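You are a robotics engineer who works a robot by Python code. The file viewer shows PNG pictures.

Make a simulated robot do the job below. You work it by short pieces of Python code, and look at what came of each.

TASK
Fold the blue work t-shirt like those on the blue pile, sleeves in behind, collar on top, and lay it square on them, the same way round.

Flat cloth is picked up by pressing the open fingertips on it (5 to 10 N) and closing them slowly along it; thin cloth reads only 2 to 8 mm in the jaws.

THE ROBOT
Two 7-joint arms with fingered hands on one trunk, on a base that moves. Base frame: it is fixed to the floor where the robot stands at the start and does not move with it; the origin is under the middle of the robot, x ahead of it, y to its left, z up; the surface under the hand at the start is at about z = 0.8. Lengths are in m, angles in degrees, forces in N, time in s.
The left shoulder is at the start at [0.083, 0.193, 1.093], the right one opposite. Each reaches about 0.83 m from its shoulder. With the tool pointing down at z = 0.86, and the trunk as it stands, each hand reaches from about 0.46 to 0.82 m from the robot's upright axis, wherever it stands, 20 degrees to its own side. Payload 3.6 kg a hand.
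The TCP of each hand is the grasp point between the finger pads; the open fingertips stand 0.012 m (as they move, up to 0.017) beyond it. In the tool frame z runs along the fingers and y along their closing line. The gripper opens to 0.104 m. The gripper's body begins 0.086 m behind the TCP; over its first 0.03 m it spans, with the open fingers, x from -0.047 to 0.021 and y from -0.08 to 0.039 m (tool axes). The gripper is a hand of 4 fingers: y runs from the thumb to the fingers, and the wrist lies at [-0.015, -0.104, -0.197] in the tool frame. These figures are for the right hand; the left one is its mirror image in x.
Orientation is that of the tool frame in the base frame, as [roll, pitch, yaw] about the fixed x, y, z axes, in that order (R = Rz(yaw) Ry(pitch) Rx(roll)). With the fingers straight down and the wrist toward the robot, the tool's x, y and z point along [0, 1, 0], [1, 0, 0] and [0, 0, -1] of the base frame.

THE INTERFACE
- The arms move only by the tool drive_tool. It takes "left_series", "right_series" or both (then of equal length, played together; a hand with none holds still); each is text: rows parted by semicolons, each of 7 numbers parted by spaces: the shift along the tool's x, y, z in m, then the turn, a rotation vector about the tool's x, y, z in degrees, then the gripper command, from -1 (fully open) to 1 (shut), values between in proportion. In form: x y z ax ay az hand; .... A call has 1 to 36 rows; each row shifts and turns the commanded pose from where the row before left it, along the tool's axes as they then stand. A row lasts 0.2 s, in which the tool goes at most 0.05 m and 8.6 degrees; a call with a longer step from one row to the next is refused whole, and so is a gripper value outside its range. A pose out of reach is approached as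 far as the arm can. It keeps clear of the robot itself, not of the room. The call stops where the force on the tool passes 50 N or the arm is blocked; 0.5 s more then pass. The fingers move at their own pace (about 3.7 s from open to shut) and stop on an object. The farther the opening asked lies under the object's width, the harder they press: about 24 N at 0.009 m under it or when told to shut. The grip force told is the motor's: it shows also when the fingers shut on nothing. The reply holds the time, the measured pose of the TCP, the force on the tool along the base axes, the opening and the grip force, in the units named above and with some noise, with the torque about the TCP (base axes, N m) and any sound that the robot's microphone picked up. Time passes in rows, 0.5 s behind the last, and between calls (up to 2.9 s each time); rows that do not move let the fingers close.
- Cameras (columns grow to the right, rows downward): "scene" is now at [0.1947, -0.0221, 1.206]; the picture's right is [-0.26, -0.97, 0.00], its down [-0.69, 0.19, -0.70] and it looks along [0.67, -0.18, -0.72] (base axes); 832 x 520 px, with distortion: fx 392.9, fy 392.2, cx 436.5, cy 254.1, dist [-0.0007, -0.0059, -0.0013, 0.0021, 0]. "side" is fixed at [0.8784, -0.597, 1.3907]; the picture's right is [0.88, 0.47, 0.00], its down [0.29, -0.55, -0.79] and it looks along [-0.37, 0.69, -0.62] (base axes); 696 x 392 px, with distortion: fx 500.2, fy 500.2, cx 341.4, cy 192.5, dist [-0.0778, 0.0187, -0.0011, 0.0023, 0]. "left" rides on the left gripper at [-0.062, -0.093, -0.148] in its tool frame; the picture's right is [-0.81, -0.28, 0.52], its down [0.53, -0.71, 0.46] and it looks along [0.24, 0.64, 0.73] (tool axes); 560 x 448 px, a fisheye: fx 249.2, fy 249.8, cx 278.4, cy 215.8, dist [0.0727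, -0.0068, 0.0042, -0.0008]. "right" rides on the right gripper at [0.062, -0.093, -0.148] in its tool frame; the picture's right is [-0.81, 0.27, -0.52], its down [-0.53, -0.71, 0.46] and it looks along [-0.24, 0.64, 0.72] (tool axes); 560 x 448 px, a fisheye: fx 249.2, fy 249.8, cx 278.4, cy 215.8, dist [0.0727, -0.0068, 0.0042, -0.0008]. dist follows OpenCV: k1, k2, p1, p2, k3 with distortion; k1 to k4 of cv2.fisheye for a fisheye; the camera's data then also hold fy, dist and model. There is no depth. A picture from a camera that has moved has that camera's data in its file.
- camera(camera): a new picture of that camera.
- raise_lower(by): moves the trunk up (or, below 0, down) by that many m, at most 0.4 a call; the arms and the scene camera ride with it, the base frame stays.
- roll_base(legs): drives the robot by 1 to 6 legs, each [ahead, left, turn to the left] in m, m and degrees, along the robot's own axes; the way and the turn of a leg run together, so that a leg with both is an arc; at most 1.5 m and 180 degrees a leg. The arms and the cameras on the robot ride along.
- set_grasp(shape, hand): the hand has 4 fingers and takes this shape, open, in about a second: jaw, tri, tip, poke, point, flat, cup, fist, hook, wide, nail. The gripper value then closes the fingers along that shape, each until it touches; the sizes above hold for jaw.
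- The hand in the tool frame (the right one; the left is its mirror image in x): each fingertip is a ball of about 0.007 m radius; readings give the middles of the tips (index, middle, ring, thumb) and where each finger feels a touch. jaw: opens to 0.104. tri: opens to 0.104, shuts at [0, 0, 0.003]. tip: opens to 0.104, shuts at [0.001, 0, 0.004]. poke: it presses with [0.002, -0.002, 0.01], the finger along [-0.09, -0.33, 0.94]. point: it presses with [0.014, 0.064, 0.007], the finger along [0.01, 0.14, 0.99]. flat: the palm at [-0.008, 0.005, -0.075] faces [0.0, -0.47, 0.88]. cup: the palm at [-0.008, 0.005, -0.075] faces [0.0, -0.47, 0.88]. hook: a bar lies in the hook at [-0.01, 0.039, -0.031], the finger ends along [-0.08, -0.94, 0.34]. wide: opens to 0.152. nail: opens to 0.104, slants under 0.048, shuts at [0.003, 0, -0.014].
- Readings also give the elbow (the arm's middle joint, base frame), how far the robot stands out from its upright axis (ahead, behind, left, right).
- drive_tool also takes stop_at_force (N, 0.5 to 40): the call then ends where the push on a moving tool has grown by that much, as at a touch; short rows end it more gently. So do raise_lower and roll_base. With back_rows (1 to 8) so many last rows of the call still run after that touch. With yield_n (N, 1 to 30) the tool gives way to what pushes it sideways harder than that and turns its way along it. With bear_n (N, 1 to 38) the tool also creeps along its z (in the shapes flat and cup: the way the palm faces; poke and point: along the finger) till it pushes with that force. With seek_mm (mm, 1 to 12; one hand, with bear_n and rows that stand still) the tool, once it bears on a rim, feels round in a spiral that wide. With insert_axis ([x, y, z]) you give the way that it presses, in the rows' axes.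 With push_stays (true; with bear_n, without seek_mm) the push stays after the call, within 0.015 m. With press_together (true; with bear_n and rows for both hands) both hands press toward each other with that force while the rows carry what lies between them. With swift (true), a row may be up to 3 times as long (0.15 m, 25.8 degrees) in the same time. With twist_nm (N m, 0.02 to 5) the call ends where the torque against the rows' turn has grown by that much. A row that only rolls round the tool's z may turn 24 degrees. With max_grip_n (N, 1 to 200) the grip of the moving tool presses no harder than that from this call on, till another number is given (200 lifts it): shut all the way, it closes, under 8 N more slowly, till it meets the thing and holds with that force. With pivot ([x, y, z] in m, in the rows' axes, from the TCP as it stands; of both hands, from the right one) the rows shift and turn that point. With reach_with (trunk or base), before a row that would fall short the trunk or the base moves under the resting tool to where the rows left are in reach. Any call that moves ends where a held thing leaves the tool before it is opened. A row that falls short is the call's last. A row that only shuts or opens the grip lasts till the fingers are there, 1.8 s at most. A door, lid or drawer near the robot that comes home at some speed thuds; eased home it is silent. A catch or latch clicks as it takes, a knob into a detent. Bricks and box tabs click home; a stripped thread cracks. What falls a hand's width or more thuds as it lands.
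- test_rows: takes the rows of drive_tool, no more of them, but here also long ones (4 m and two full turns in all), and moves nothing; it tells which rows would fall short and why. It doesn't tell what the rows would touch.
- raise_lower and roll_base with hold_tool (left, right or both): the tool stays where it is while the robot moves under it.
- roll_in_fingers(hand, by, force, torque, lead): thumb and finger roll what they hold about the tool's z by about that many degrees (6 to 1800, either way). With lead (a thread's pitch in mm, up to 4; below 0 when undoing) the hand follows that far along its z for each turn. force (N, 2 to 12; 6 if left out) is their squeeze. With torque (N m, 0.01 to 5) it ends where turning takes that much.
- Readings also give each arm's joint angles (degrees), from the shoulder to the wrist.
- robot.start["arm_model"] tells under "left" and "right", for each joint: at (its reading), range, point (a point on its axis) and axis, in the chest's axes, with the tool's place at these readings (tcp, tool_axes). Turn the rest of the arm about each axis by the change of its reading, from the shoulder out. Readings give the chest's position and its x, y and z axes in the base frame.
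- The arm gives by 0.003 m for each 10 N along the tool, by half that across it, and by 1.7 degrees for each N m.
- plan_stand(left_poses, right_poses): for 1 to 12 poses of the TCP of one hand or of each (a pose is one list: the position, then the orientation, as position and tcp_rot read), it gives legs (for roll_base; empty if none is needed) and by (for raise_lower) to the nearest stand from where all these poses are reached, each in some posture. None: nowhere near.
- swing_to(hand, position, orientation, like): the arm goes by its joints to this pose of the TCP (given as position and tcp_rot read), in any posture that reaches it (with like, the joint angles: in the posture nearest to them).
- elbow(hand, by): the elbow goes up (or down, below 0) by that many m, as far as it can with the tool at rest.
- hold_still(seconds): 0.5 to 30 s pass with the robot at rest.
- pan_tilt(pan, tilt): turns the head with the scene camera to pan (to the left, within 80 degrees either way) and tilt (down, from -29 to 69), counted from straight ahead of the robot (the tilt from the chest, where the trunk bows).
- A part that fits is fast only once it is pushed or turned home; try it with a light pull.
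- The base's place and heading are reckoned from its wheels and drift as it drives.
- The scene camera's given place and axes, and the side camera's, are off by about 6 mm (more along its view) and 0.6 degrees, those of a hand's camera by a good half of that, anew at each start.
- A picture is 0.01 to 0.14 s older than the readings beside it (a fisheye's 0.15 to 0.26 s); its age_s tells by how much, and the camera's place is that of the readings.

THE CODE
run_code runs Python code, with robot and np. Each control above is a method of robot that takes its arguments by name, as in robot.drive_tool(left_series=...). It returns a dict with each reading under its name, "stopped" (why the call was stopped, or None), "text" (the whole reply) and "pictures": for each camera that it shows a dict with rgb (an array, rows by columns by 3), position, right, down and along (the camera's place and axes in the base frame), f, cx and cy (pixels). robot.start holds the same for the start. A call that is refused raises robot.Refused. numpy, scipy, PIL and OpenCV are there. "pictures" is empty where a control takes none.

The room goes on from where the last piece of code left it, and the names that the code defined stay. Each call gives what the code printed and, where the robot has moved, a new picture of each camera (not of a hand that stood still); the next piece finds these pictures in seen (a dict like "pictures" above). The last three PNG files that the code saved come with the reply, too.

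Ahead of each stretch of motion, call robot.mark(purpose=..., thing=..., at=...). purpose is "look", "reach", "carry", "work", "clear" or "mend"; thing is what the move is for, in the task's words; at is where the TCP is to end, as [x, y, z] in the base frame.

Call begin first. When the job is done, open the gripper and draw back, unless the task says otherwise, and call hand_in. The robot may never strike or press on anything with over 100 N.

Request:
begin()

```text
The code runs in /workdir/runs/start0.
time_s: 0.0
left_position: [0.5515, 0.0603, 1.0169]
left_tcp_rot: [-180.0, 0.0, 90.0]
left_ft_force: [0.0, 0.0, 0.0]
left_moment: [0.0, 0.0, 0.0]
left_grip_width: 0.1037
left_grasp_force: 0.0
left_shape: jaw
left_fingertips: [[-0.0061, 0.0581, 0.0026], [0.0115, 0.0587, 0.0044], [0.0275, 0.0599, -0.0001], [0.0004, -0.0594, 0.0016]]
left_joint angles: [127.4, 32.3, -72.6, 107.7, 63.7, -96.7, 69.7]
left_elbow: [0.36, 0.336, 1.123]
right_position: [0.3993, -0.2955, 1.0467]
right_tcp_rot: [179.8, 0.1, 90.1]
right_ft_force: [0.0, 0.0, 0.0]
right_moment: [0.0, 0.0, 0.0]
right_grip_width: 0.1037
right_grasp_force: 0.1
right_shape: jaw
right_fingertips: [[0.0055, 0.0576, 0.0032], [-0.0109, 0.0591, 0.0037], [-0.0276, 0.059, 0.0001], [-0.0002, -0.059, 0.0028]]
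right_joint angles: [41.0, 95.9, 25.0, 134.9, 90.6, -83.3, 47.4]
right_elbow: [0.103, -0.502, 1.141]
trunk travel left (down, up): [-0.324, 0.212]
robot x, y, heading: [-0.0054, 0.0024, 0.1]
stands out: [0.63, 0.28, 0.4, 0.57]
chest position: [0.0662, -0.0, 1.1037]
chest axes: [[0.8382, 0.0, -0.5453], [0.0, 1.0, 0.0], [0.5453, 0.0, 0.8382]]
head pan, tilt: [-15.1, 45.8]
at 0 s; pictures: scene, right, left, side
```

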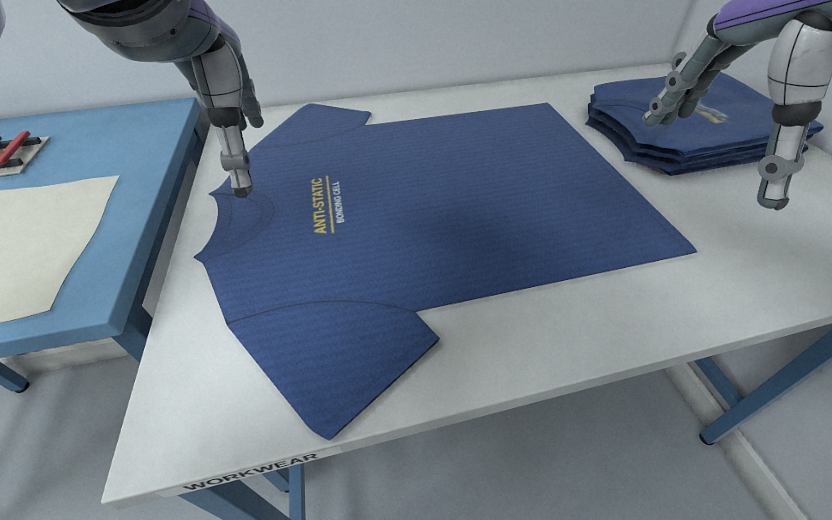

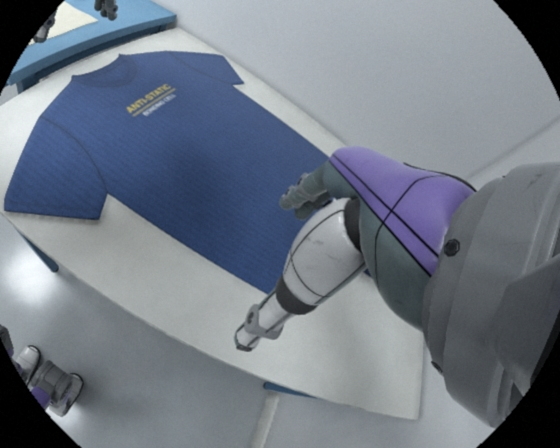

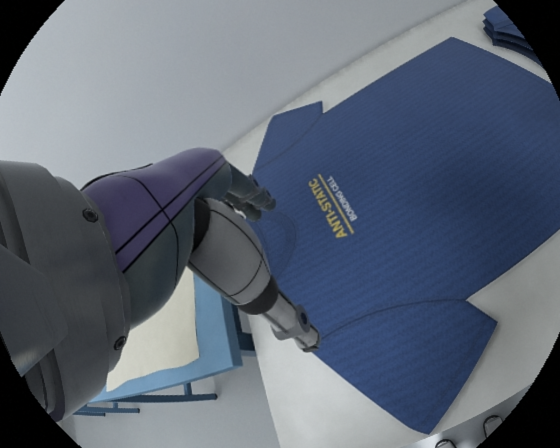

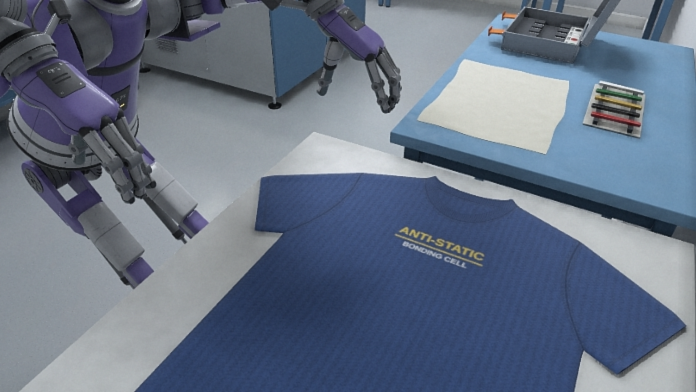

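```python
import numpy as np, cv2
from PIL import Image
S=robot.start
print(S.keys())
for k,p in S['pictures'].items():
    print(k,{kk:(vv if kk!='rgb' else vv.shape) for kk,vv in p.items()})
print(S['arm_model'])
im=S['pictures']['scene']['rgb']
Image.fromarray(im[40:200,560:832]).resize((272*4,160*4),Image.LANCZOS).save('pile.png')
```

```text
dict_keys(['stopped', 'text', 'time_s', 'left_position', 'left_tcp_rot', 'left_ft_force', 'left_moment', 'left_grip_width', 'left_grasp_force', 'left_shape', 'left_fingertips', 'left_joint angles', 'left_elbow', 'right_position', 'right_tcp_rot', 'right_ft_force', 'right_moment', 'right_grip_width', 'right_grasp_force', 'right_shape', 'right_fingertips', 'right_joint angles', 'right_elbow', 'trunk travel left (down, up)', 'robot x, y, heading', 'stands out', 'chest position', 'chest axes', 'head pan, tilt', 'pictures', 'arm_model'])
scene {'position': array([ 0.1947, -0.0221,  1.206 ]), 'right': array([-0.2613, -0.9653,  0.    ]), 'down': array([-0.6916,  0.1872, -0.6976]), 'along': array([ 0.6734, -0.1823, -0.7165]), 'f': 392.9, 'cx': 436.5, 'cy': 254.1, 'fy': 392.2, 'dist': array([-0.0007, -0.0059, -0.0013,  0.0021,  0.    ]), 'model': 'radial', 'age_s': 0.029, 'rgb': (520, 832, 3)}
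right {'position': array([ 0.3058, -0.2332,  1.1938]), 'right': array([ 0.2744, -0.8093,  0.5194]), 'down': array([-0.7113, -0.5342, -0.4569]), 'along': array([ 0.6472, -0.2441, -0.7222]), 'f': 249.2, 'cx': 278.4, 'cy': 215.8, 'fy': 249.8, 'dist': array([ 0.0727, -0.0068,  0.0042, -0.0008]), 'model': 'fisheye', 'age_s': 0.206, 'rgb': (448, 560, 3)}
left {'position': array([ 0.4586, -0.0014,  1.1646]), 'right': array([-0.2751, -0.8109, -0.5165]), 'down': array([-0.7143,  0.532 , -0.4548]), 'along': array([ 0.6436,  0.2438, -0.7255]), 'f': 249.2, 'cx': 278.4, 'cy': 215.8, 'fy': 249.8, 'dist': array([ 0.0727, -0.0068,  0.0042, -0.0008]), 'model': 'fisheye', 'age_s': 0.179, 'rgb': (448, 560, 3)}
side {'position': array([ 0.8784, -0.597 ,  1.3907]), 'right': array([0.8833, 0.4688, 0.    ]), 'down': array([ 0.2897, -0.5458, -0.7862]), 'along': array([-0.3686,  0.6945, -0.6179]), 'f': 500.2, 'cx': 341.4, 'cy': 192.5, 'fy': 500.2, 'dist': array([-0.0778,  0.0187, -0.0011,  0.0023,  0.    ]), 'model': 'radial', 'age_s': 0.087, 'rgb': (392, 696, 3)}
{'left': {'at': [127.42, 32.31, -72.61, 107.72, 63.68, -96.68, 69.66], 'range': [[-66.0, 170.0], [-23.0, 147.0], [-147.0, 147.0], [2.0, 144.0], [-164.0, 164.0], [-115.0, 115.0], [-172.0, 172.0]], 'point': [[0.02, 0.1246, 0.0], [0.02, 0.1926, 0.0], [0.0828, 0.2426, 0.0481], [0.236, 0.3358, 0.1762], [0.2574, 0.2577, 0.2289], [0.2591, 0.0754, 0.3004], [0.3108, 0.0754, 0.2816]], 'axis': [[0.0, -1.0, 0.0], [-0.6076, 0.0, 0.7942], [-0.6713, -0.5345, -0.5135], [0.7067, -0.2526, -0.6609], [-0.0087, 0.931, -0.365], [-0.3207, -0.3483, -0.8808], [-0.9397, 0.0004, 0.342]], 'slides': [False, False, False, False, False, False, False], 'tcp': [0.4541, 0.0603, 0.1919], 'tool_axes': [[0.0001, 1.0, -0.0008], [0.8387, 0.0004, 0.5446], [0.5446, -0.0008, -0.8387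]]}, 'right': {'at': [40.98, 95.94, 25.01, 134.86, 90.56, -83.28, 47.44], 'range': [[-66.0, 170.0], [-23.0, 147.0], [-147.0, 147.0], [2.0, 144.0], [-164.0, 164.0], [-115.0, 115.0], [-172.0, 172.0]], 'point': [[0.02, -0.1246, 0.0], [0.02, -0.1926, 0.0], [0.0136, -0.2857, 0.0073], [0.0107, -0.5017, 0.051], [0.0488, -0.4538, 0.1258], [0.1149, -0.3103, 0.2416], [0.1666, -0.3104, 0.223]], 'axis': [[0.0, -1.0, 0.0], [-0.755, 0.0, -0.6558], [-0.0678, -0.9946, 0.0781], [-0.9103, 0.0938, 0.4032], [0.3373, 0.7326, 0.5912], [0.2488, -0.675, 0.6946], [0.9412, -0.0008, -0.3379]], 'slides': [False, False, False, False, False, False, False], 'tcp': [0.3104, -0.2956, 0.1339], 'tool_axes': [[0.0002, 1.0, -0.0019], [0.8363, 0.0009, 0.5483], [0.5483, -0.0017, -0.8363]]}}
at 0 s; pictures: pile.png
```

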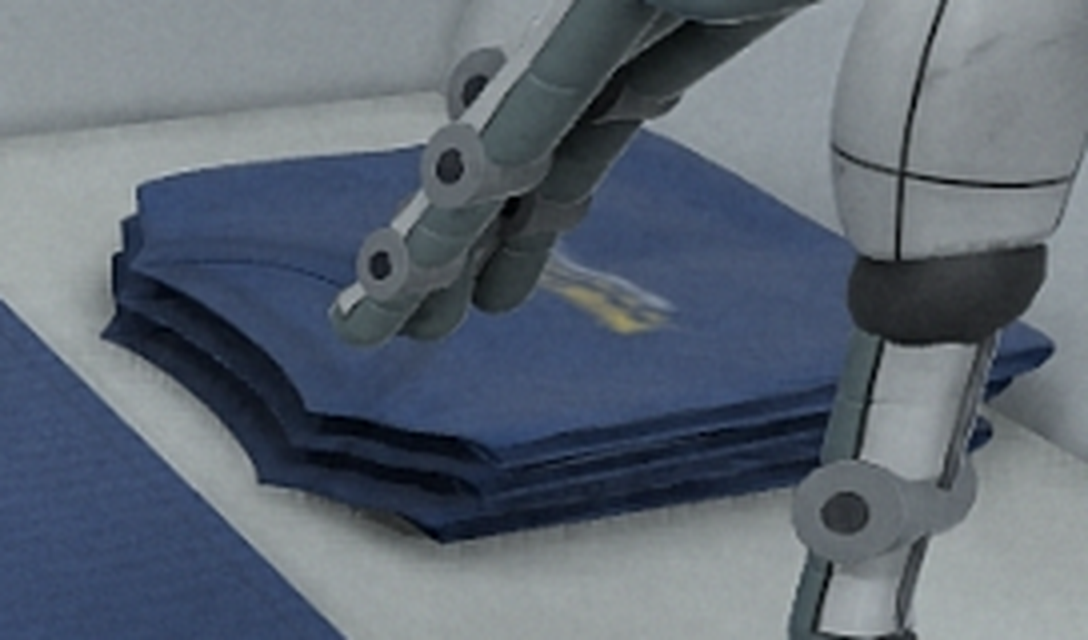

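```python
from scipy.spatial.transform import Rotation as Rot
def proj(c,P):
    P=np.asarray(P,float); sh=P.shape[:-1]; P=P.reshape(-1,3)-c['position']
    X=P@c['right'];Y=P@c['down'];Z=P@c['along']
    d=c['dist']
    if c['model']=='fisheye':
        r=np.hypot(X,Y); th=np.arctan2(r,Z)
        td=th*(1+d[0]*th**2+d[1]*th**4+d[2]*th**6+d[3]*th**8)
        x=X/np.maximum(r,1e-9)*td;y=Y/np.maximum(r,1e-9)*td
        bad=th>1.5
    else:
        bad=Z<0.02
        Z=np.maximum(Z,0.02)
        x=X/Z;y=Y/Z;r2=x*x+y*y
        bad|=r2>3
        k=1+d[0]*r2+d[1]*r2**2+d[4]*r2**3
        x,y=x*k+2*d[2]*x*y+d[3]*(r2+2*x*x), y*k+d[2]*(r2+2*y*y)+2*d[3]*x*y
    u=c['f']*x+c['cx'];v=c['fy']*y+c['cy']
    u[bad]=-1e4;v[bad]=-1e4
    return np.stack([u,v],-1).reshape(sh+(2,))
def ray(c,uv):
    K=np.array([[c['f'],0,c['cx']],[0,c['fy'],c['cy']],[0,0,1]])
    p=np.array(uv,float).reshape(-1,1,2)
    if c['model']=='fisheye': n=cv2.fisheye.undistortPoints(p,K,np.array(c['dist'],float))
    else: n=cv2.undistortPoints(p,K,np.array(c['dist'],float))
    n=n.reshape(-1,2)
    d=n[:,:1]*c['right']+n[:,1:]*c['down']+c['along']
    return d/np.linalg.norm(d,axis=1,keepdims=True)
def onz(c,uv,z=0.8):
    d=ray(c,uv); t=(z-c['position'][2])/d[:,2]
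    return c['position']+d*t[:,None]
def tri(obs):
    A=np.zeros((3,3));b=np.zeros(3)
    for c,uv in obs:
        d=ray(c,uv)[0];M=np.eye(3)-np.outer(d,d);A+=M;b+=M@c['position']
    P=np.linalg.solve(A,b)
    return P,[np.round(np.linalg.norm(proj(c,P)-uv),1) for c,uv in obs]
def ortho(c,name,z=0.8,xr=(0.2,1.2),yr=(-1.1,0.4),s=800,grid=0.1,gain=1.0):
    # up = +x, left=+y
    H=int((xr[1]-xr[0])*s);W=int((yr[1]-yr[0])*s)
    xs=xr[1]-(np.arange(H)+.5)/s; ys=yr[1]-(np.arange(W)+.5)/s
    X,Y=np.meshgrid(xs,ys,indexing='ij')
    uv=proj(c,np.stack([X,Y,np.full_like(X,z)],-1)).astype(np.float32)
    o=cv2.remap(np.ascontiguousarray(c['rgb']),uv[...,0],uv[...,1],cv2.INTER_CUBIC)
    o=np.clip(o.astype(float)*gain,0,255).astype(np.uint8)
    raw=o.copy()
    if grid:
        g=o.copy()
        for x in np.arange(np.ceil(xr[0]/grid-1e-6)*grid,xr[1],grid):
            r=int((xr[1]-x)*s);cv2.line(g,(0,r),(W,r),(255,60,60),1);cv2.putText(o,'%.2f'%x,(2,r-2),0,0.45,(255,0,0),1);cv2.putText(g,'%.2f'%x,(2,r-2),0,0.45,(255,0,0),1)
        for y in np.arange(np.ceil(yr[0]/grid-1e-6)*grid,yr[1],grid):
            q=int((yr[1]-y)*s);cv2.line(g,(q,0),(q,H),(255,60,60),1);cv2.putText(o,'%.2f'%y,(q+2,12),0,0.45,(255,0,0),1);cv2.putText(g,'%.2f'%y,(q+2,12),0,0.45,(255,0,0),1)
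        o=cv2.addWeighted(o,0.6,g,0.4,0)
    if name: Image.fromarray(o).save(name)
    return raw
P0=S['pictures']
ortho(P0['scene'],'o1.png');ortho(P0['side'],'o2.png');ortho(P0['left'],'o3.png')
for nm,a,b in [('near sleeve tip',(331,439),(261,177)),('near sleeve low',(440,339),(255,230)),('near armpit',(416,312),(283,233)),('far sleeve tip',(309,103),(685,328)),('far sleeve low',(371,112),(615,375)),('collar near',(194,257),(435,176)),('collar far',(209,193),(512,199)),('table corner',(102,502),(313,132))]:
    print(nm,tri([(P0['scene'],a),(P0['side'],b)]))
```

```text
near sleeve tip (array([0.35718694, 0.04225712, 0.79545726]), [np.float64(1.4), np.float64(0.7)])
near sleeve low (array([ 0.43999724, -0.09382721,  0.79640219]), [np.float64(0.9), np.float64(0.6)])
near armpit (array([ 0.4869688 , -0.07535532,  0.79495818]), [np.float64(1.1), np.float64(0.8)])
far sleeve tip (array([1.12325811, 0.02904868, 0.79606739]), [np.float64(2.4), np.float64(3.4)])
far sleeve low (array([ 1.03520156, -0.10300543,  0.79862018]), [np.float64(2.5), np.float64(4.0)])
collar near (array([0.66444569, 0.2132253 , 0.79466095]), [np.float64(2.1), np.float64(1.4)])
collar far (array([0.82071512, 0.2112657 , 0.79548215]), [np.float64(1.9), np.float64(1.6)])
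table corner (array([0.35575871, 0.25172311, 0.78931725]), [np.float64(3.2), np.float64(1.2)])
at 0 s; pictures: o1.png, o2.png, o3.png
```

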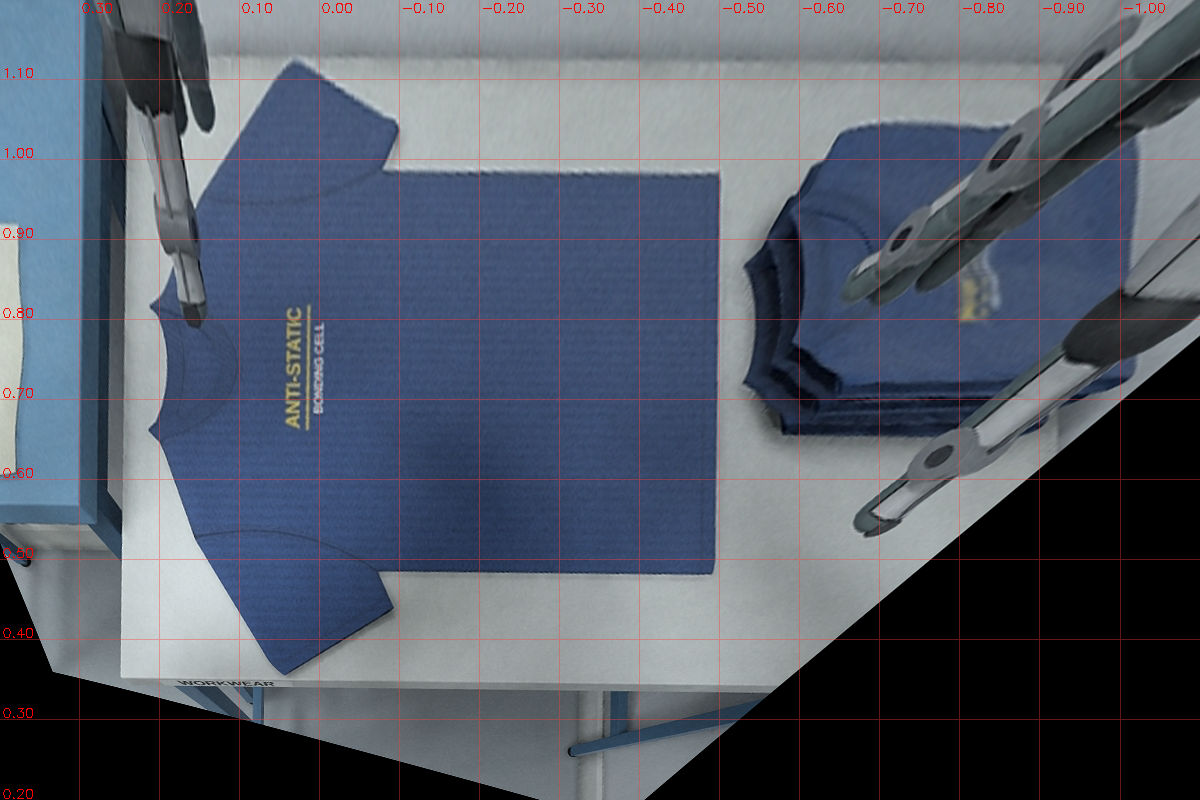

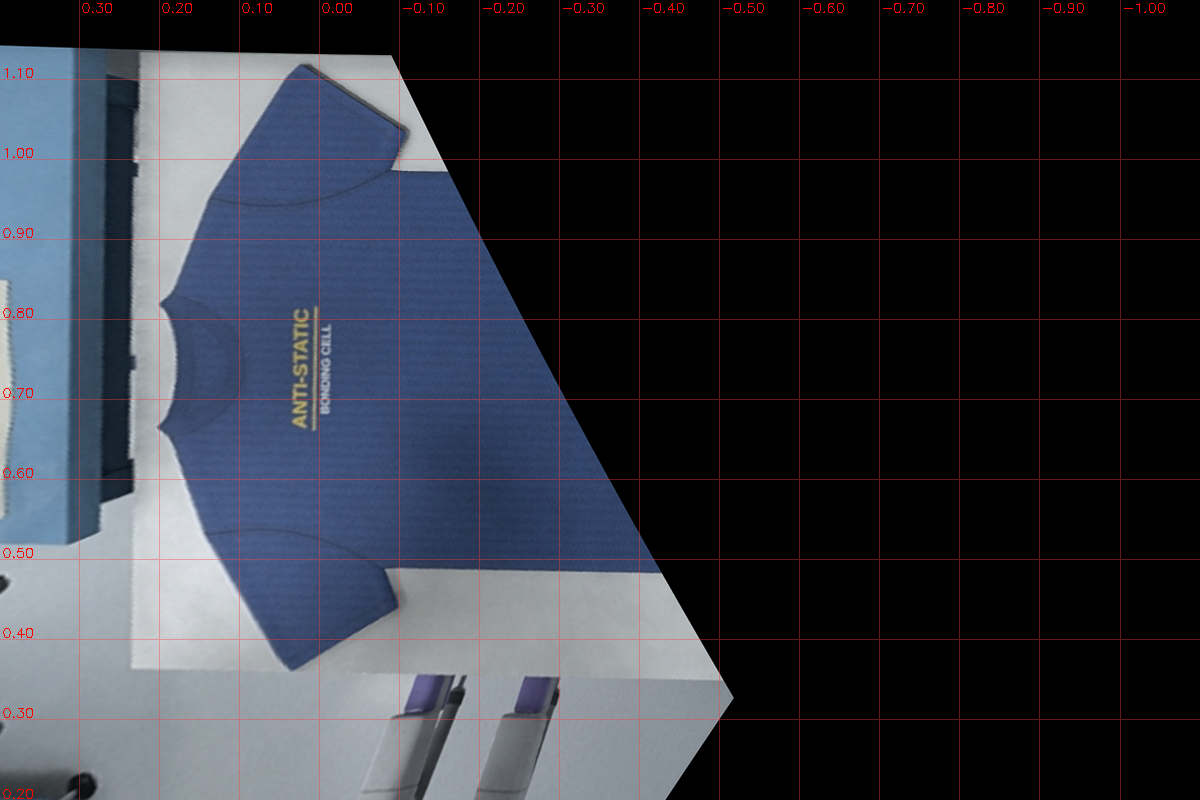

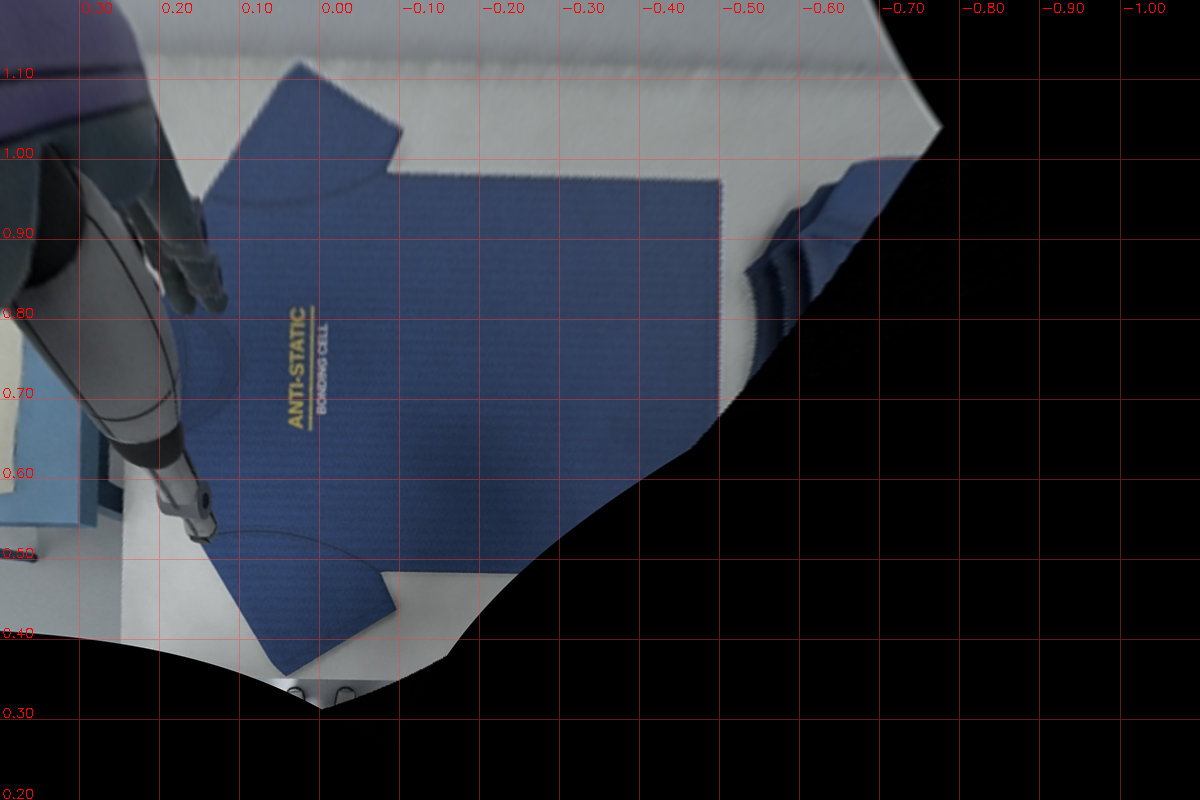

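```python
c=P0['scene']
print('baseboard floor',onz(c,[(667,370),(700,408),(797,518)],0.0))
print('table leg foot',onz(c,[(706,440),(18,388)],0.0))
print('corner of table back',onz(c,[(672,64),(832,158),(805,143)],0.795))
print('table front right corner (right cam)',onz(P0['right'],[(417,418),(421,350),(425,260)],0.795))
print('baseboard right cam',onz(P0['right'],[(266,400),(258,446)],0.0))
Image.fromarray(P0['side']['rgb'][0:320,0:340]).resize((340*3,320*3),Image.LANCZOS).save('a.png')
Image.fromarray(P0['right']['rgb']).resize((560*2,448*2),Image.LANCZOS).save('b.png')
ortho(P0['right'],'o3.png',xr=(0,1.2),yr=(-1.1,0.4))
for L,R in [([0.6,0.15,0.81],[0.6,-0.465,0.81]),([0.877,0.15,0.81],[0.877,-0.465,0.81]),([0.8,0.15,1.05],[0.8,-0.465,1.05])]:
    r=robot.plan_stand(left_poses=[L+[180,0,90]],right_poses=[R+[180,0,90]]);print(r['text'])
```

```text
baseboard floor [[ 0.60718376 -0.92650063  0.        ]
 [ 0.46998878 -0.94126555  0.        ]
 [ 0.15563043 -0.97965423  0.        ]]
table leg foot [[ 0.38479167 -0.8907334   0.        ]
 [ 1.09414726  1.14763739  0.        ]]
corner of table back [[ 1.11732313 -0.94240464  0.795     ]
 [ 0.63062626 -0.92537681  0.795     ]
 [ 0.68826395 -0.92393495  0.795     ]]
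table front right corner (right cam) [[ 0.34093499 -0.92393091  0.795     ]
 [ 0.53380512 -0.92363827  0.795     ]
 [ 0.8854972  -0.97464675  0.795     ]]
baseboard right cam [[ 0.32329463 -0.91833671  0.        ]
 [ 0.0935591  -0.95253045  0.        ]]
legs: [[0.075, 0.0, 0.0]]
by: 0.0
legs: [[0.3, -0.075, 0.0]]
by: 0.0
legs: [[0.225, -0.075, 0.0]]
by: 0.0
at 0 s; pictures: scene, side, a.png, b.png, o3.png
```

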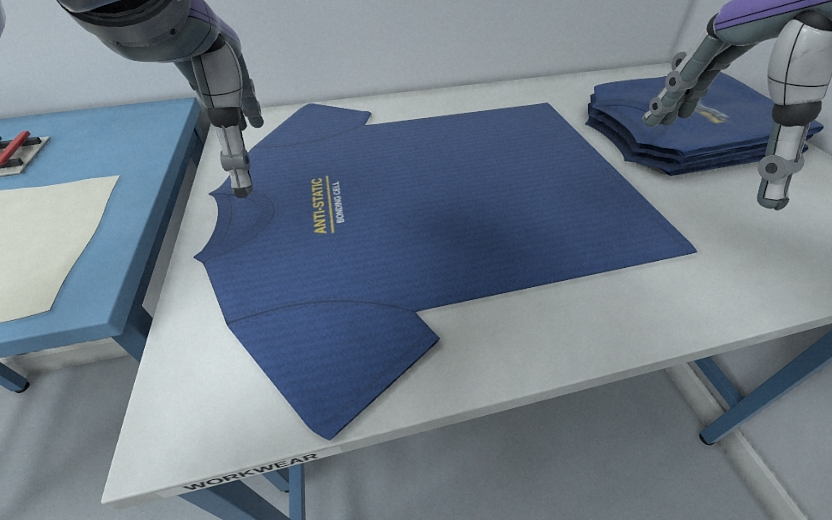

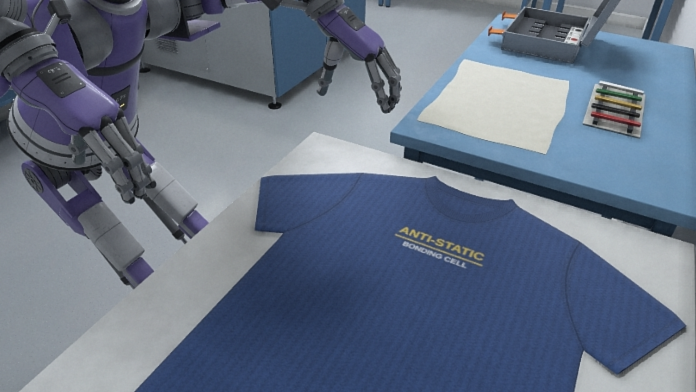

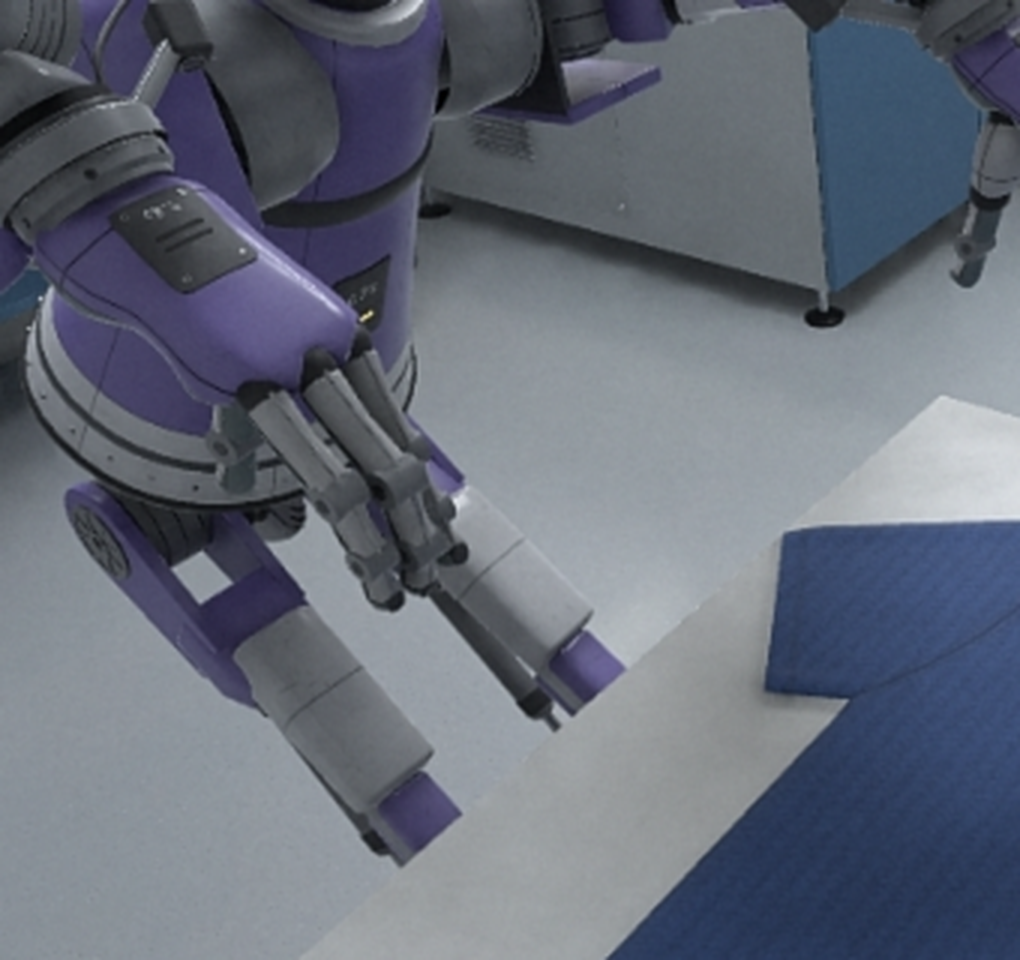

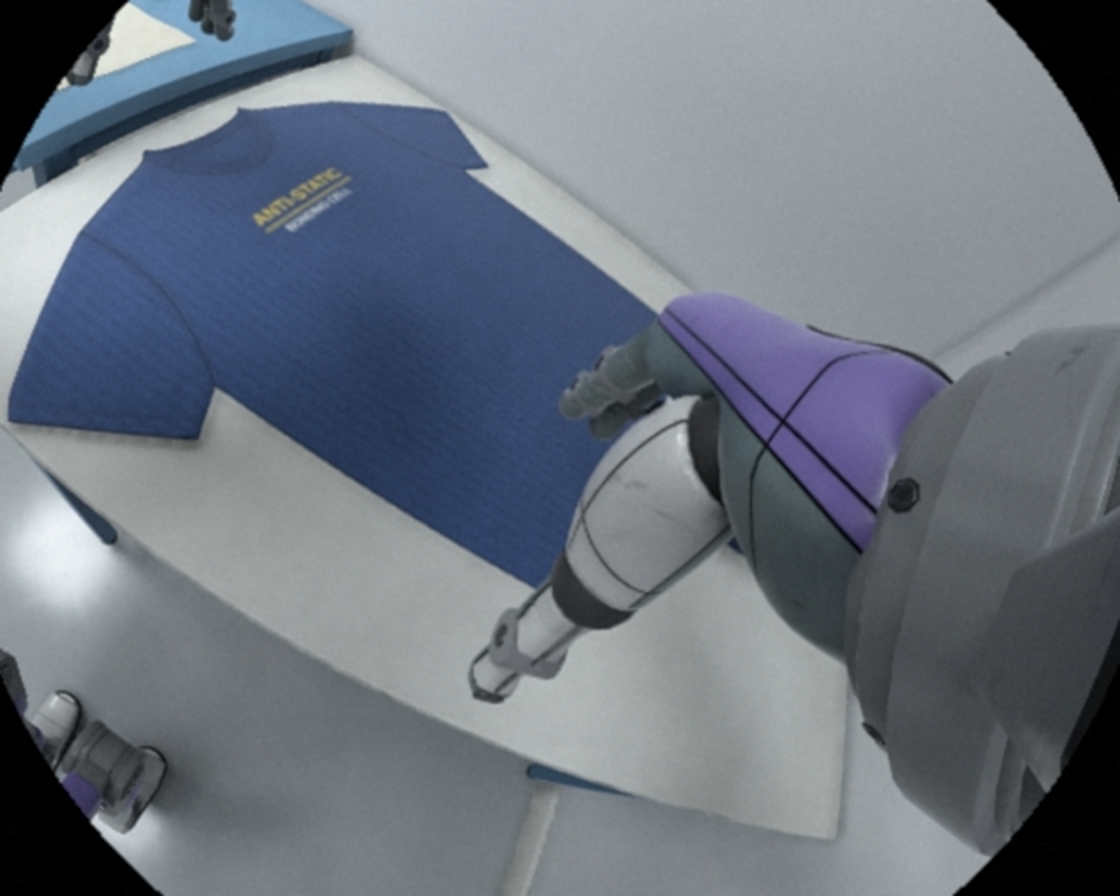

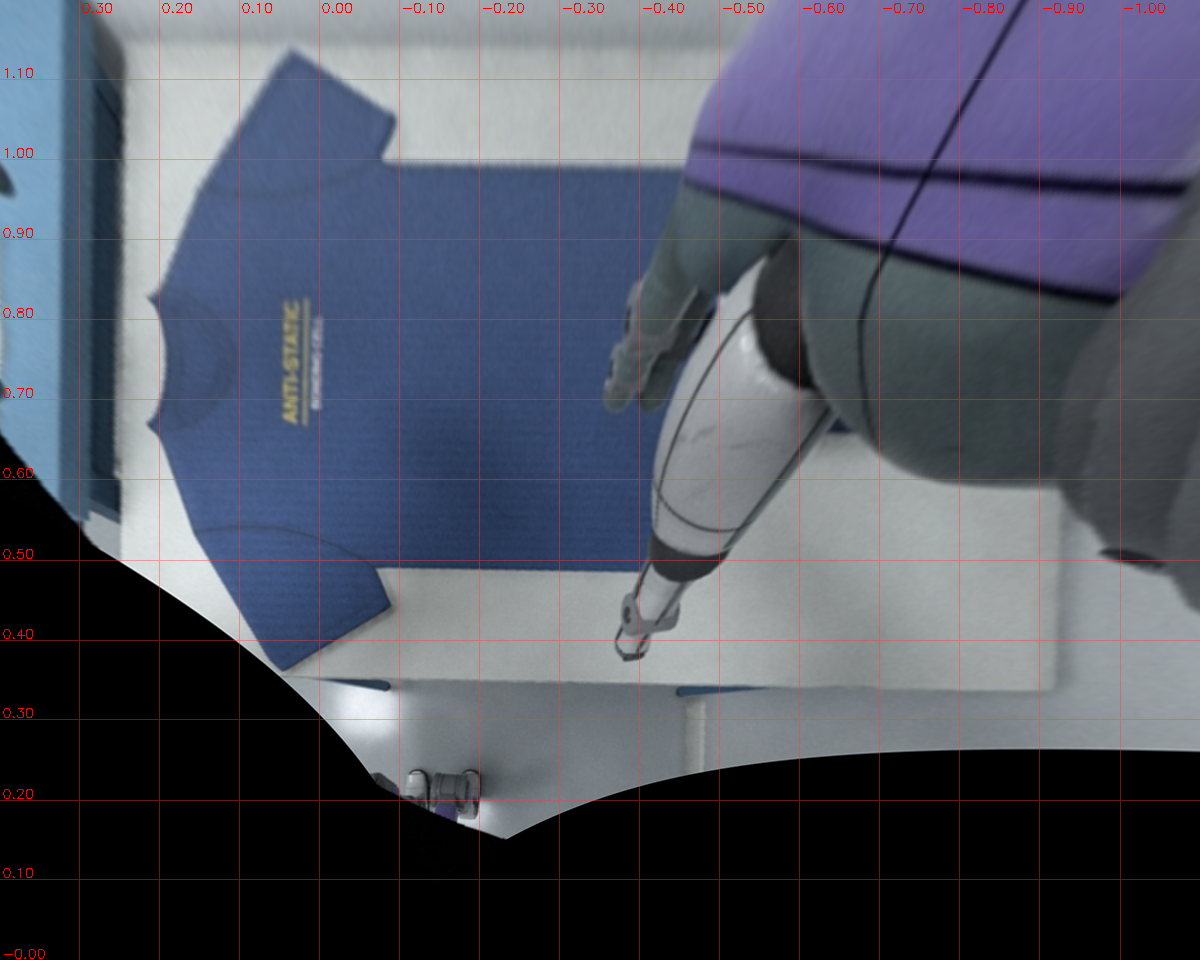

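```python
def ony(c,uv,y):
    d=ray(c,uv); t=(y-c['position'][1])/d[:,1]
    return c['position']+d*t[:,None]
np.set_printoptions(precision=3,suppress=True,linewidth=150)
c=P0['side']
print('right leg',ony(c,[(33,178),(82,215),(125,265),(153,272),(134,288)],-0.12))
print('left leg',ony(c,[(155,163),(197,205),(208,222)],0.12))
print('waist front/back',ony(c,[(138,125),(139,90),(146,20),(9,120),(100,168)],0.0))
print('wheels',onz(P0['right'],[(82,385),(75,375),(32,347),(60,412)],0.05))
print('wheels L',onz(P0['left'],[(445,440),(492,416)],0.05))
print('table legs', onz(P0['right'],[(55,268),(267,386)],0.02), onz(P0['scene'],[(296,518),(706,440)],0.02))
for z in (0.795,0.83,0.84,0.85,0.86):
    print(z,onz(P0['scene'],[(684,155.5),(636,143),(823,126),(594,86),(721,72)],z)[:,:2].ravel())
print(onz(P0['scene'],[(670,175),(625,160),(585,123),(807,150)],0.797))
```

```text
right leg [[-0.211 -0.12   0.702]
 [-0.058 -0.12   0.648]
 [ 0.04  -0.12   0.53 ]
 [ 0.141 -0.12   0.558]
 [ 0.04  -0.12   0.448]]
left leg [[-0.06   0.12   0.646]
 [ 0.064  0.12   0.55 ]
 [ 0.091  0.12   0.502]]
waist front/back [[ 0.076  0.     0.861]
 [ 0.108  0.     0.95 ]
 [ 0.175  0.     1.1  ]
 [-0.472  0.     0.731]
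 [-0.118  0.     0.686]]
wheels [[ 0.08  -0.136  0.05 ]
 [ 0.101 -0.095  0.05 ]
 [ 0.1    0.102  0.05 ]
 [-0.057 -0.107  0.05 ]]
wheels L [[ 0.093  0.085  0.05 ]
 [ 0.095 -0.106  0.05 ]]
table legs [[ 0.415  0.214  0.02 ]
 [ 0.39  -0.889  0.02 ]] [[ 0.493  0.27   0.02 ]
 [ 0.382 -0.876  0.02 ]]
0.795 [ 0.712 -0.656  0.777 -0.595  0.734 -1.025  1.044 -0.659  1.036 -1.031]
0.83 [ 0.668 -0.602  0.728 -0.546  0.688 -0.939  0.972 -0.604  0.964 -0.945]
0.84 [ 0.656 -0.586  0.713 -0.532  0.675 -0.915  0.951 -0.589  0.944 -0.921]
0.85 [ 0.643 -0.571  0.699 -0.518  0.662 -0.891  0.93  -0.573  0.923 -0.896]
0.86 [ 0.631 -0.555  0.685 -0.504  0.649 -0.866  0.91  -0.558  0.903 -0.872]
[[ 0.661 -0.584  0.797]
 [ 0.726 -0.535  0.797]
 [ 0.875 -0.536  0.797]
 [ 0.664 -0.9    0.797]]
at 0 s; pictures: none, as the robot has not moved
```

```python
from scipy.spatial.transform import Slerp
last=S
def RR(rpy): return Rot.from_euler('xyz',rpy,degrees=True)
def ori(yaw=0,tilt=0,lean=0):
    # yaw: direction thumb->fingers (0=+x); tilt>0: fingers point toward that direction; lean about that direction
    return Rot.from_euler('z',yaw,degrees=True)*Rot.from_euler('x',lean,degrees=True)*Rot.from_euler('y',-tilt,degrees=True)*RR([180,0,90])
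def pose(h,r=None):
    r=r or last
    return np.array(r[h+'_position'],float),RR(r[h+'_tcp_rot'])
def G(w): return float(np.clip(1-w/0.052,-1,1))
def rows_of(p,R,seq):
    out=[]
    for q,Q,g in seq:
        d=R.inv().apply(np.array(q)-p); a=(R.inv()*Q).as_rotvec(degrees=True)
        out.append(' '.join('%.5f'%v for v in d)+' '+' '.join('%.3f'%v for v in a)+' %.3f'%g)
        p=np.array(q,float);R=Q
    return '; '.join(out)
def path(way,n,ease=True,smooth=0):
    # way: list of (pos,R,g); n: rows per leg or total rows
    P=np.array([w[0] for w in way],float);Rs=Rot.concatenate([w[1] for w in way]);gs=np.array([w[2] for w in way],float)
    if np.isscalar(n):
        L=np.array([max(np.linalg.norm(P[i+1]-P[i]),(Rs[i].inv()*Rs[i+1]).magnitude()*0.33,1e-4) for i in range(len(P)-1)]);N=n
    else: L=np.array(n,float);N=int(sum(n))
    k=np.r_[0,np.cumsum(L)]/L.sum()
    t=np.arange(1,N+1)/N
    if ease:
        v=np.minimum(1,np.minimum(np.arange(1,N+1),np.arange(N,0,-1))/2.5);t=np.cumsum(v)/v.sum()
    t=np.clip(t,0,1)
    Q=np.stack([np.interp(t,k,P[:,i]) for i in range(3)],1)
    for _ in range(smooth):
        E=np.vstack([P[0],Q]);Q[:-1]=0.25*E[:-2]+0.5*E[1:-1]+0.25*E[2:]
    sl=Slerp(k,Rs)(np.minimum(t,k[-1]));g=np.interp(t,k,gs)
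    return [(Q[i],sl[i],g[i]) for i in range(N)]
def show(r):
    print('t',r.get('time_s'),'stopped:',r.get('stopped'),'base',r.get('robot x, y, heading'),'chest',r.get('chest position'))
    for h in('left','right'):
        if h+'_position' in r: print(h,r[h+'_position'],r[h+'_tcp_rot'],'F',r[h+'_ft_force'],'w',r[h+'_grip_width'],'gf',r[h+'_grasp_force'],'elb',r.get(h+'_elbow'),'q',r.get(h+'_joint angles'))
def drive(L=None,Rr=None,full=False,**kw):
    global last
    a={}
    if L: a['left_series']=rows_of(*pose('left'),L)
    if Rr: a['right_series']=rows_of(*pose('right'),Rr)
    r=robot.drive_tool(**a,**kw);last={**last,**r}
    print(r['text']) if full else show(r)
    return r
def test(L=None,Rr=None):
    a={}
    if L: a['left_series']=rows_of(*pose('left'),L)
    if Rr: a['right_series']=rows_of(*pose('right'),Rr)
    r=robot.test_rows(**a);print(r['text']);return r
off=np.array([0.15,-0.16,0])
def W(x,y,z,t=0): return (np.array([x,y,z])-off,ori(0,t),1)
seq=[(0.6,0.81,0),(0.72,0.95,0),(0.83,1.06,0),(0.70,0.95,10),(0.56,0.825,25),(0.54,0.82,25),(0.54,0.88,10),(0.82,0.88,0),(0.82,0.81,0),(0.68,0.96,0),(0.58,1.06,0),(0.7,0.94,-10),(0.81,0.825,-20)]
test([W(x,0.145,z,t) for x,z,t in seq],[W(x,-0.46,z,t) for x,z,t in seq])
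# shirt outline from three cameras
for nm in ('scene','left','side','right'):
    o=ortho(P0[nm],None,z=0.797,xr=(0.3,1.2),yr=(-0.6,0.3),s=1000,grid=0).astype(int)
    m=(o[...,2]-o[...,0]>25)&(o[...,0]<100)
    res=[]
    for y in(-0.12,-0.2,-0.3,-0.45):
        col=m[:,int((0.3-y)*1000)];i=np.nonzero(col)[0]
        if len(i): res.append((y,round(1.2-(i.max()+1)/1000,3),round(1.2-i.min()/1000,3)))
    r2=[]
    for x in(0.6,0.74,0.88):
        row=m[int((1.2-x)*1000),60:820];i=np.nonzero(row)[0]+60
        r2.append((x,round(0.3-i.min()/1000,3),round(0.3-(i.max()+1)/1000,3)))
    print(nm,np.array(res).tolist(),np.array(r2).tolist())
```

```text
left hand would fall short: row 5, 6, 7 (row 5: joint 4 at its end (1 is at the shoulder); short by 0.024 m and 2.0 degrees; another posture of the arm reaches the last pose; with reach_with the robot looks for a place from which the rows are in reach)
right hand would fall short: row 5, 6, 7 (row 5: joint 4 at its end (1 is at the shoulder); short by 0.034 m and 3.0 degrees; another posture of the arm reaches the last pose; with reach_with the robot looks for a place from which the rows are in reach)
left fingertips at the last pose, as now bent (base frame): [[0.713, 0.299, 0.802], [0.714, 0.316, 0.801], [0.716, 0.333, 0.804], [0.604, 0.305, 0.843]]
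right fingertips at the last pose, as now bent (base frame): [[0.714, -0.294, 0.802], [0.714, -0.311, 0.801], [0.716, -0.328, 0.805], [0.604, -0.3, 0.843]]
scene [[-0.12, 0.488, 0.99], [-0.2, 0.487, 0.99], [-0.3, 0.486, 0.989], [-0.45, 0.484, 0.987]] [[0.6, 0.183, -0.499], [0.74, 0.193, -0.5], [0.88, 0.152, -0.502]]
left [[-0.12, 0.486, 0.985], [-0.2, 0.485, 0.983], [-0.3, 0.526, 0.981], [-0.45, 0.63, 0.977]] [[0.6, 0.147, -0.402], [0.74, 0.178, -0.502], [0.88, 0.13, -0.503]]
side [[-0.12, 0.311, 0.986], [-0.2, 0.487, 0.902], [-0.3, 0.484, 0.71]] [[0.6, 0.171, -0.36], [0.74, 0.24, -0.284], [0.88, 0.169, -0.211]]
right [[-0.12, 0.492, 0.997], [-0.2, 0.491, 0.996], [-0.3, 0.488, 0.996], [-0.45, 0.331, 0.994]] [[0.6, 0.182, -0.418], [0.74, 0.195, -0.456], [0.88, 0.184, -0.42]]
at 0 s; pictures: scene, side
```

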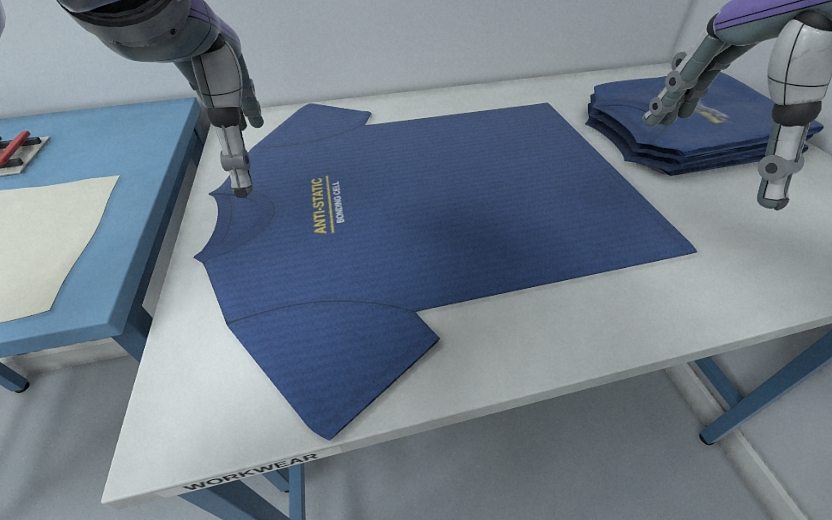

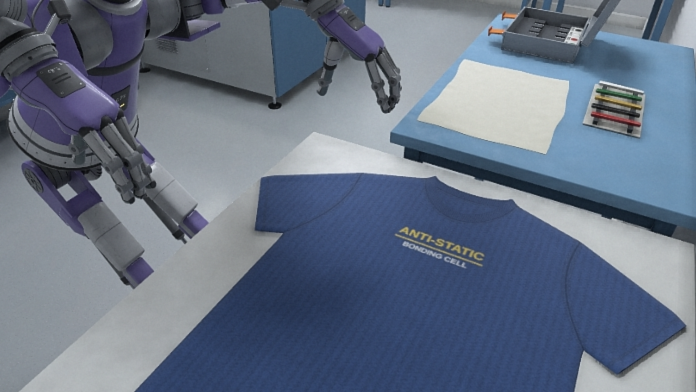

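```python
for x0 in (0.10,0.12):
    off=np.array([x0,-0.16,0])
    seq=[(0.6,0.81,0),(0.72,0.95,0),(0.83,1.06,0),(0.70,0.95,10),(0.58,0.83,20),(0.55,0.82,20),(0.55,0.88,10),(0.82,0.88,0),(0.82,0.81,0),(0.68,0.96,0),(0.58,1.06,0),(0.7,0.94,-5),(0.81,0.825,-10),(0.81,0.825,-20)]
    print(x0);test([W(x,0.145,z,t) for x,z,t in seq],[W(x,-0.46,z,t) for x,z,t in seq])
```

```text
0.1
right hand would fall short: row 3, 14 (row 3: joint 2 at its end (1 is at the shoulder); short by 0.004 m and 0.0 degrees; the last pose is in reach with the trunk moved by -0.05 m; with reach_with the robot looks for a place from which the rows are in reach)
left fingertips at the last pose, as now bent (base frame): [[0.763, 0.299, 0.802], [0.764, 0.316, 0.801], [0.766, 0.333, 0.804], [0.654, 0.305, 0.843]]
right fingertips at the last pose, as now bent (base frame): [[0.764, -0.294, 0.802], [0.764, -0.311, 0.801], [0.765, -0.328, 0.805], [0.654, -0.3, 0.843]]
0.12
right hand would fall short: row 14 (row 14: joint 2 at its end (1 is at the shoulder); short by 0.0 m and 4.0 degrees; another posture of the arm reaches the last pose; with reach_with the robot looks for a place from which the rows are in reach)
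left fingertips at the last pose, as now bent (base frame): [[0.743, 0.299, 0.802], [0.744, 0.316, 0.801], [0.746, 0.333, 0.804], [0.634, 0.305, 0.843]]
right fingertips at the last pose, as now bent (base frame): [[0.744, -0.294, 0.802], [0.744, -0.311, 0.801], [0.745, -0.328, 0.805], [0.634, -0.3, 0.843]]
at 0 s; pictures: scene, side
```

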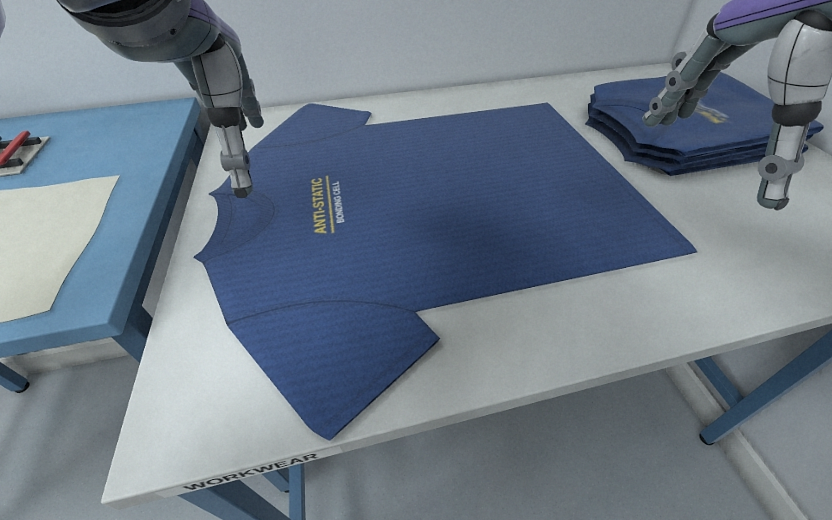

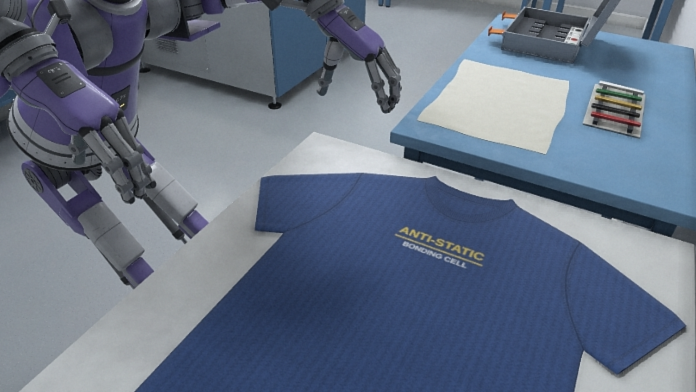

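```python
robot.mark(purpose="reach",thing="blue work t-shirt, near side fold line",at=[0.597,0.145,0.81])
r=robot.roll_base(legs=[[0.12,-0.16,0]]);last={**last,**r};print(r['text'])
```

```text
time_s: 2.4
left_position: [0.6693, -0.0976, 1.0168]
left_tcp_rot: [-179.9, 0.0, 90.3]
left_ft_force: [-0.1, 0.0, 0.1]
left_moment: [0.0, 0.0, -0.01]
left_grip_width: 0.1037
left_grasp_force: 0.0
left_shape: jaw
left_fingertips: [[-0.0061, 0.0581, 0.0026], [0.0115, 0.0587, 0.0044], [0.0275, 0.0599, -0.0001], [0.0004, -0.0594, 0.0016]]
left_joint angles: [127.4, 32.3, -72.6, 107.7, 63.7, -96.7, 69.7]
left_elbow: [0.476, 0.177, 1.123]
right_position: [0.5189, -0.4543, 1.0465]
right_tcp_rot: [179.8, 0.1, 90.3]
right_ft_force: [0.0, 0.1, 0.2]
right_moment: [-0.01, 0.01, 0.0]
right_grip_width: 0.1037
right_grasp_force: 0.1
right_shape: jaw
right_fingertips: [[0.0055, 0.0576, 0.0032], [-0.0109, 0.0591, 0.0037], [-0.0276, 0.059, 0.0001], [-0.0002, -0.059, 0.0028]]
right_joint angles: [41.0, 95.9, 25.0, 134.9, 90.6, -83.3, 47.4]
right_elbow: [0.223, -0.661, 1.141]
trunk travel left (down, up): [-0.324, 0.212]
robot x, y, heading: [0.1172, -0.1619, 0.3]
stands out: [0.63, 0.28, 0.4, 0.57]
chest position: [0.1843, -0.1603, 1.1037]
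chest axes: [[0.8381, 0.0042, -0.5455], [-0.0049, 1.0, 0.0003], [0.5455, 0.0024, 0.8381]]
head pan, tilt: [-15.2, 45.8]
at 2 s; pictures: scene, right, left, side
```

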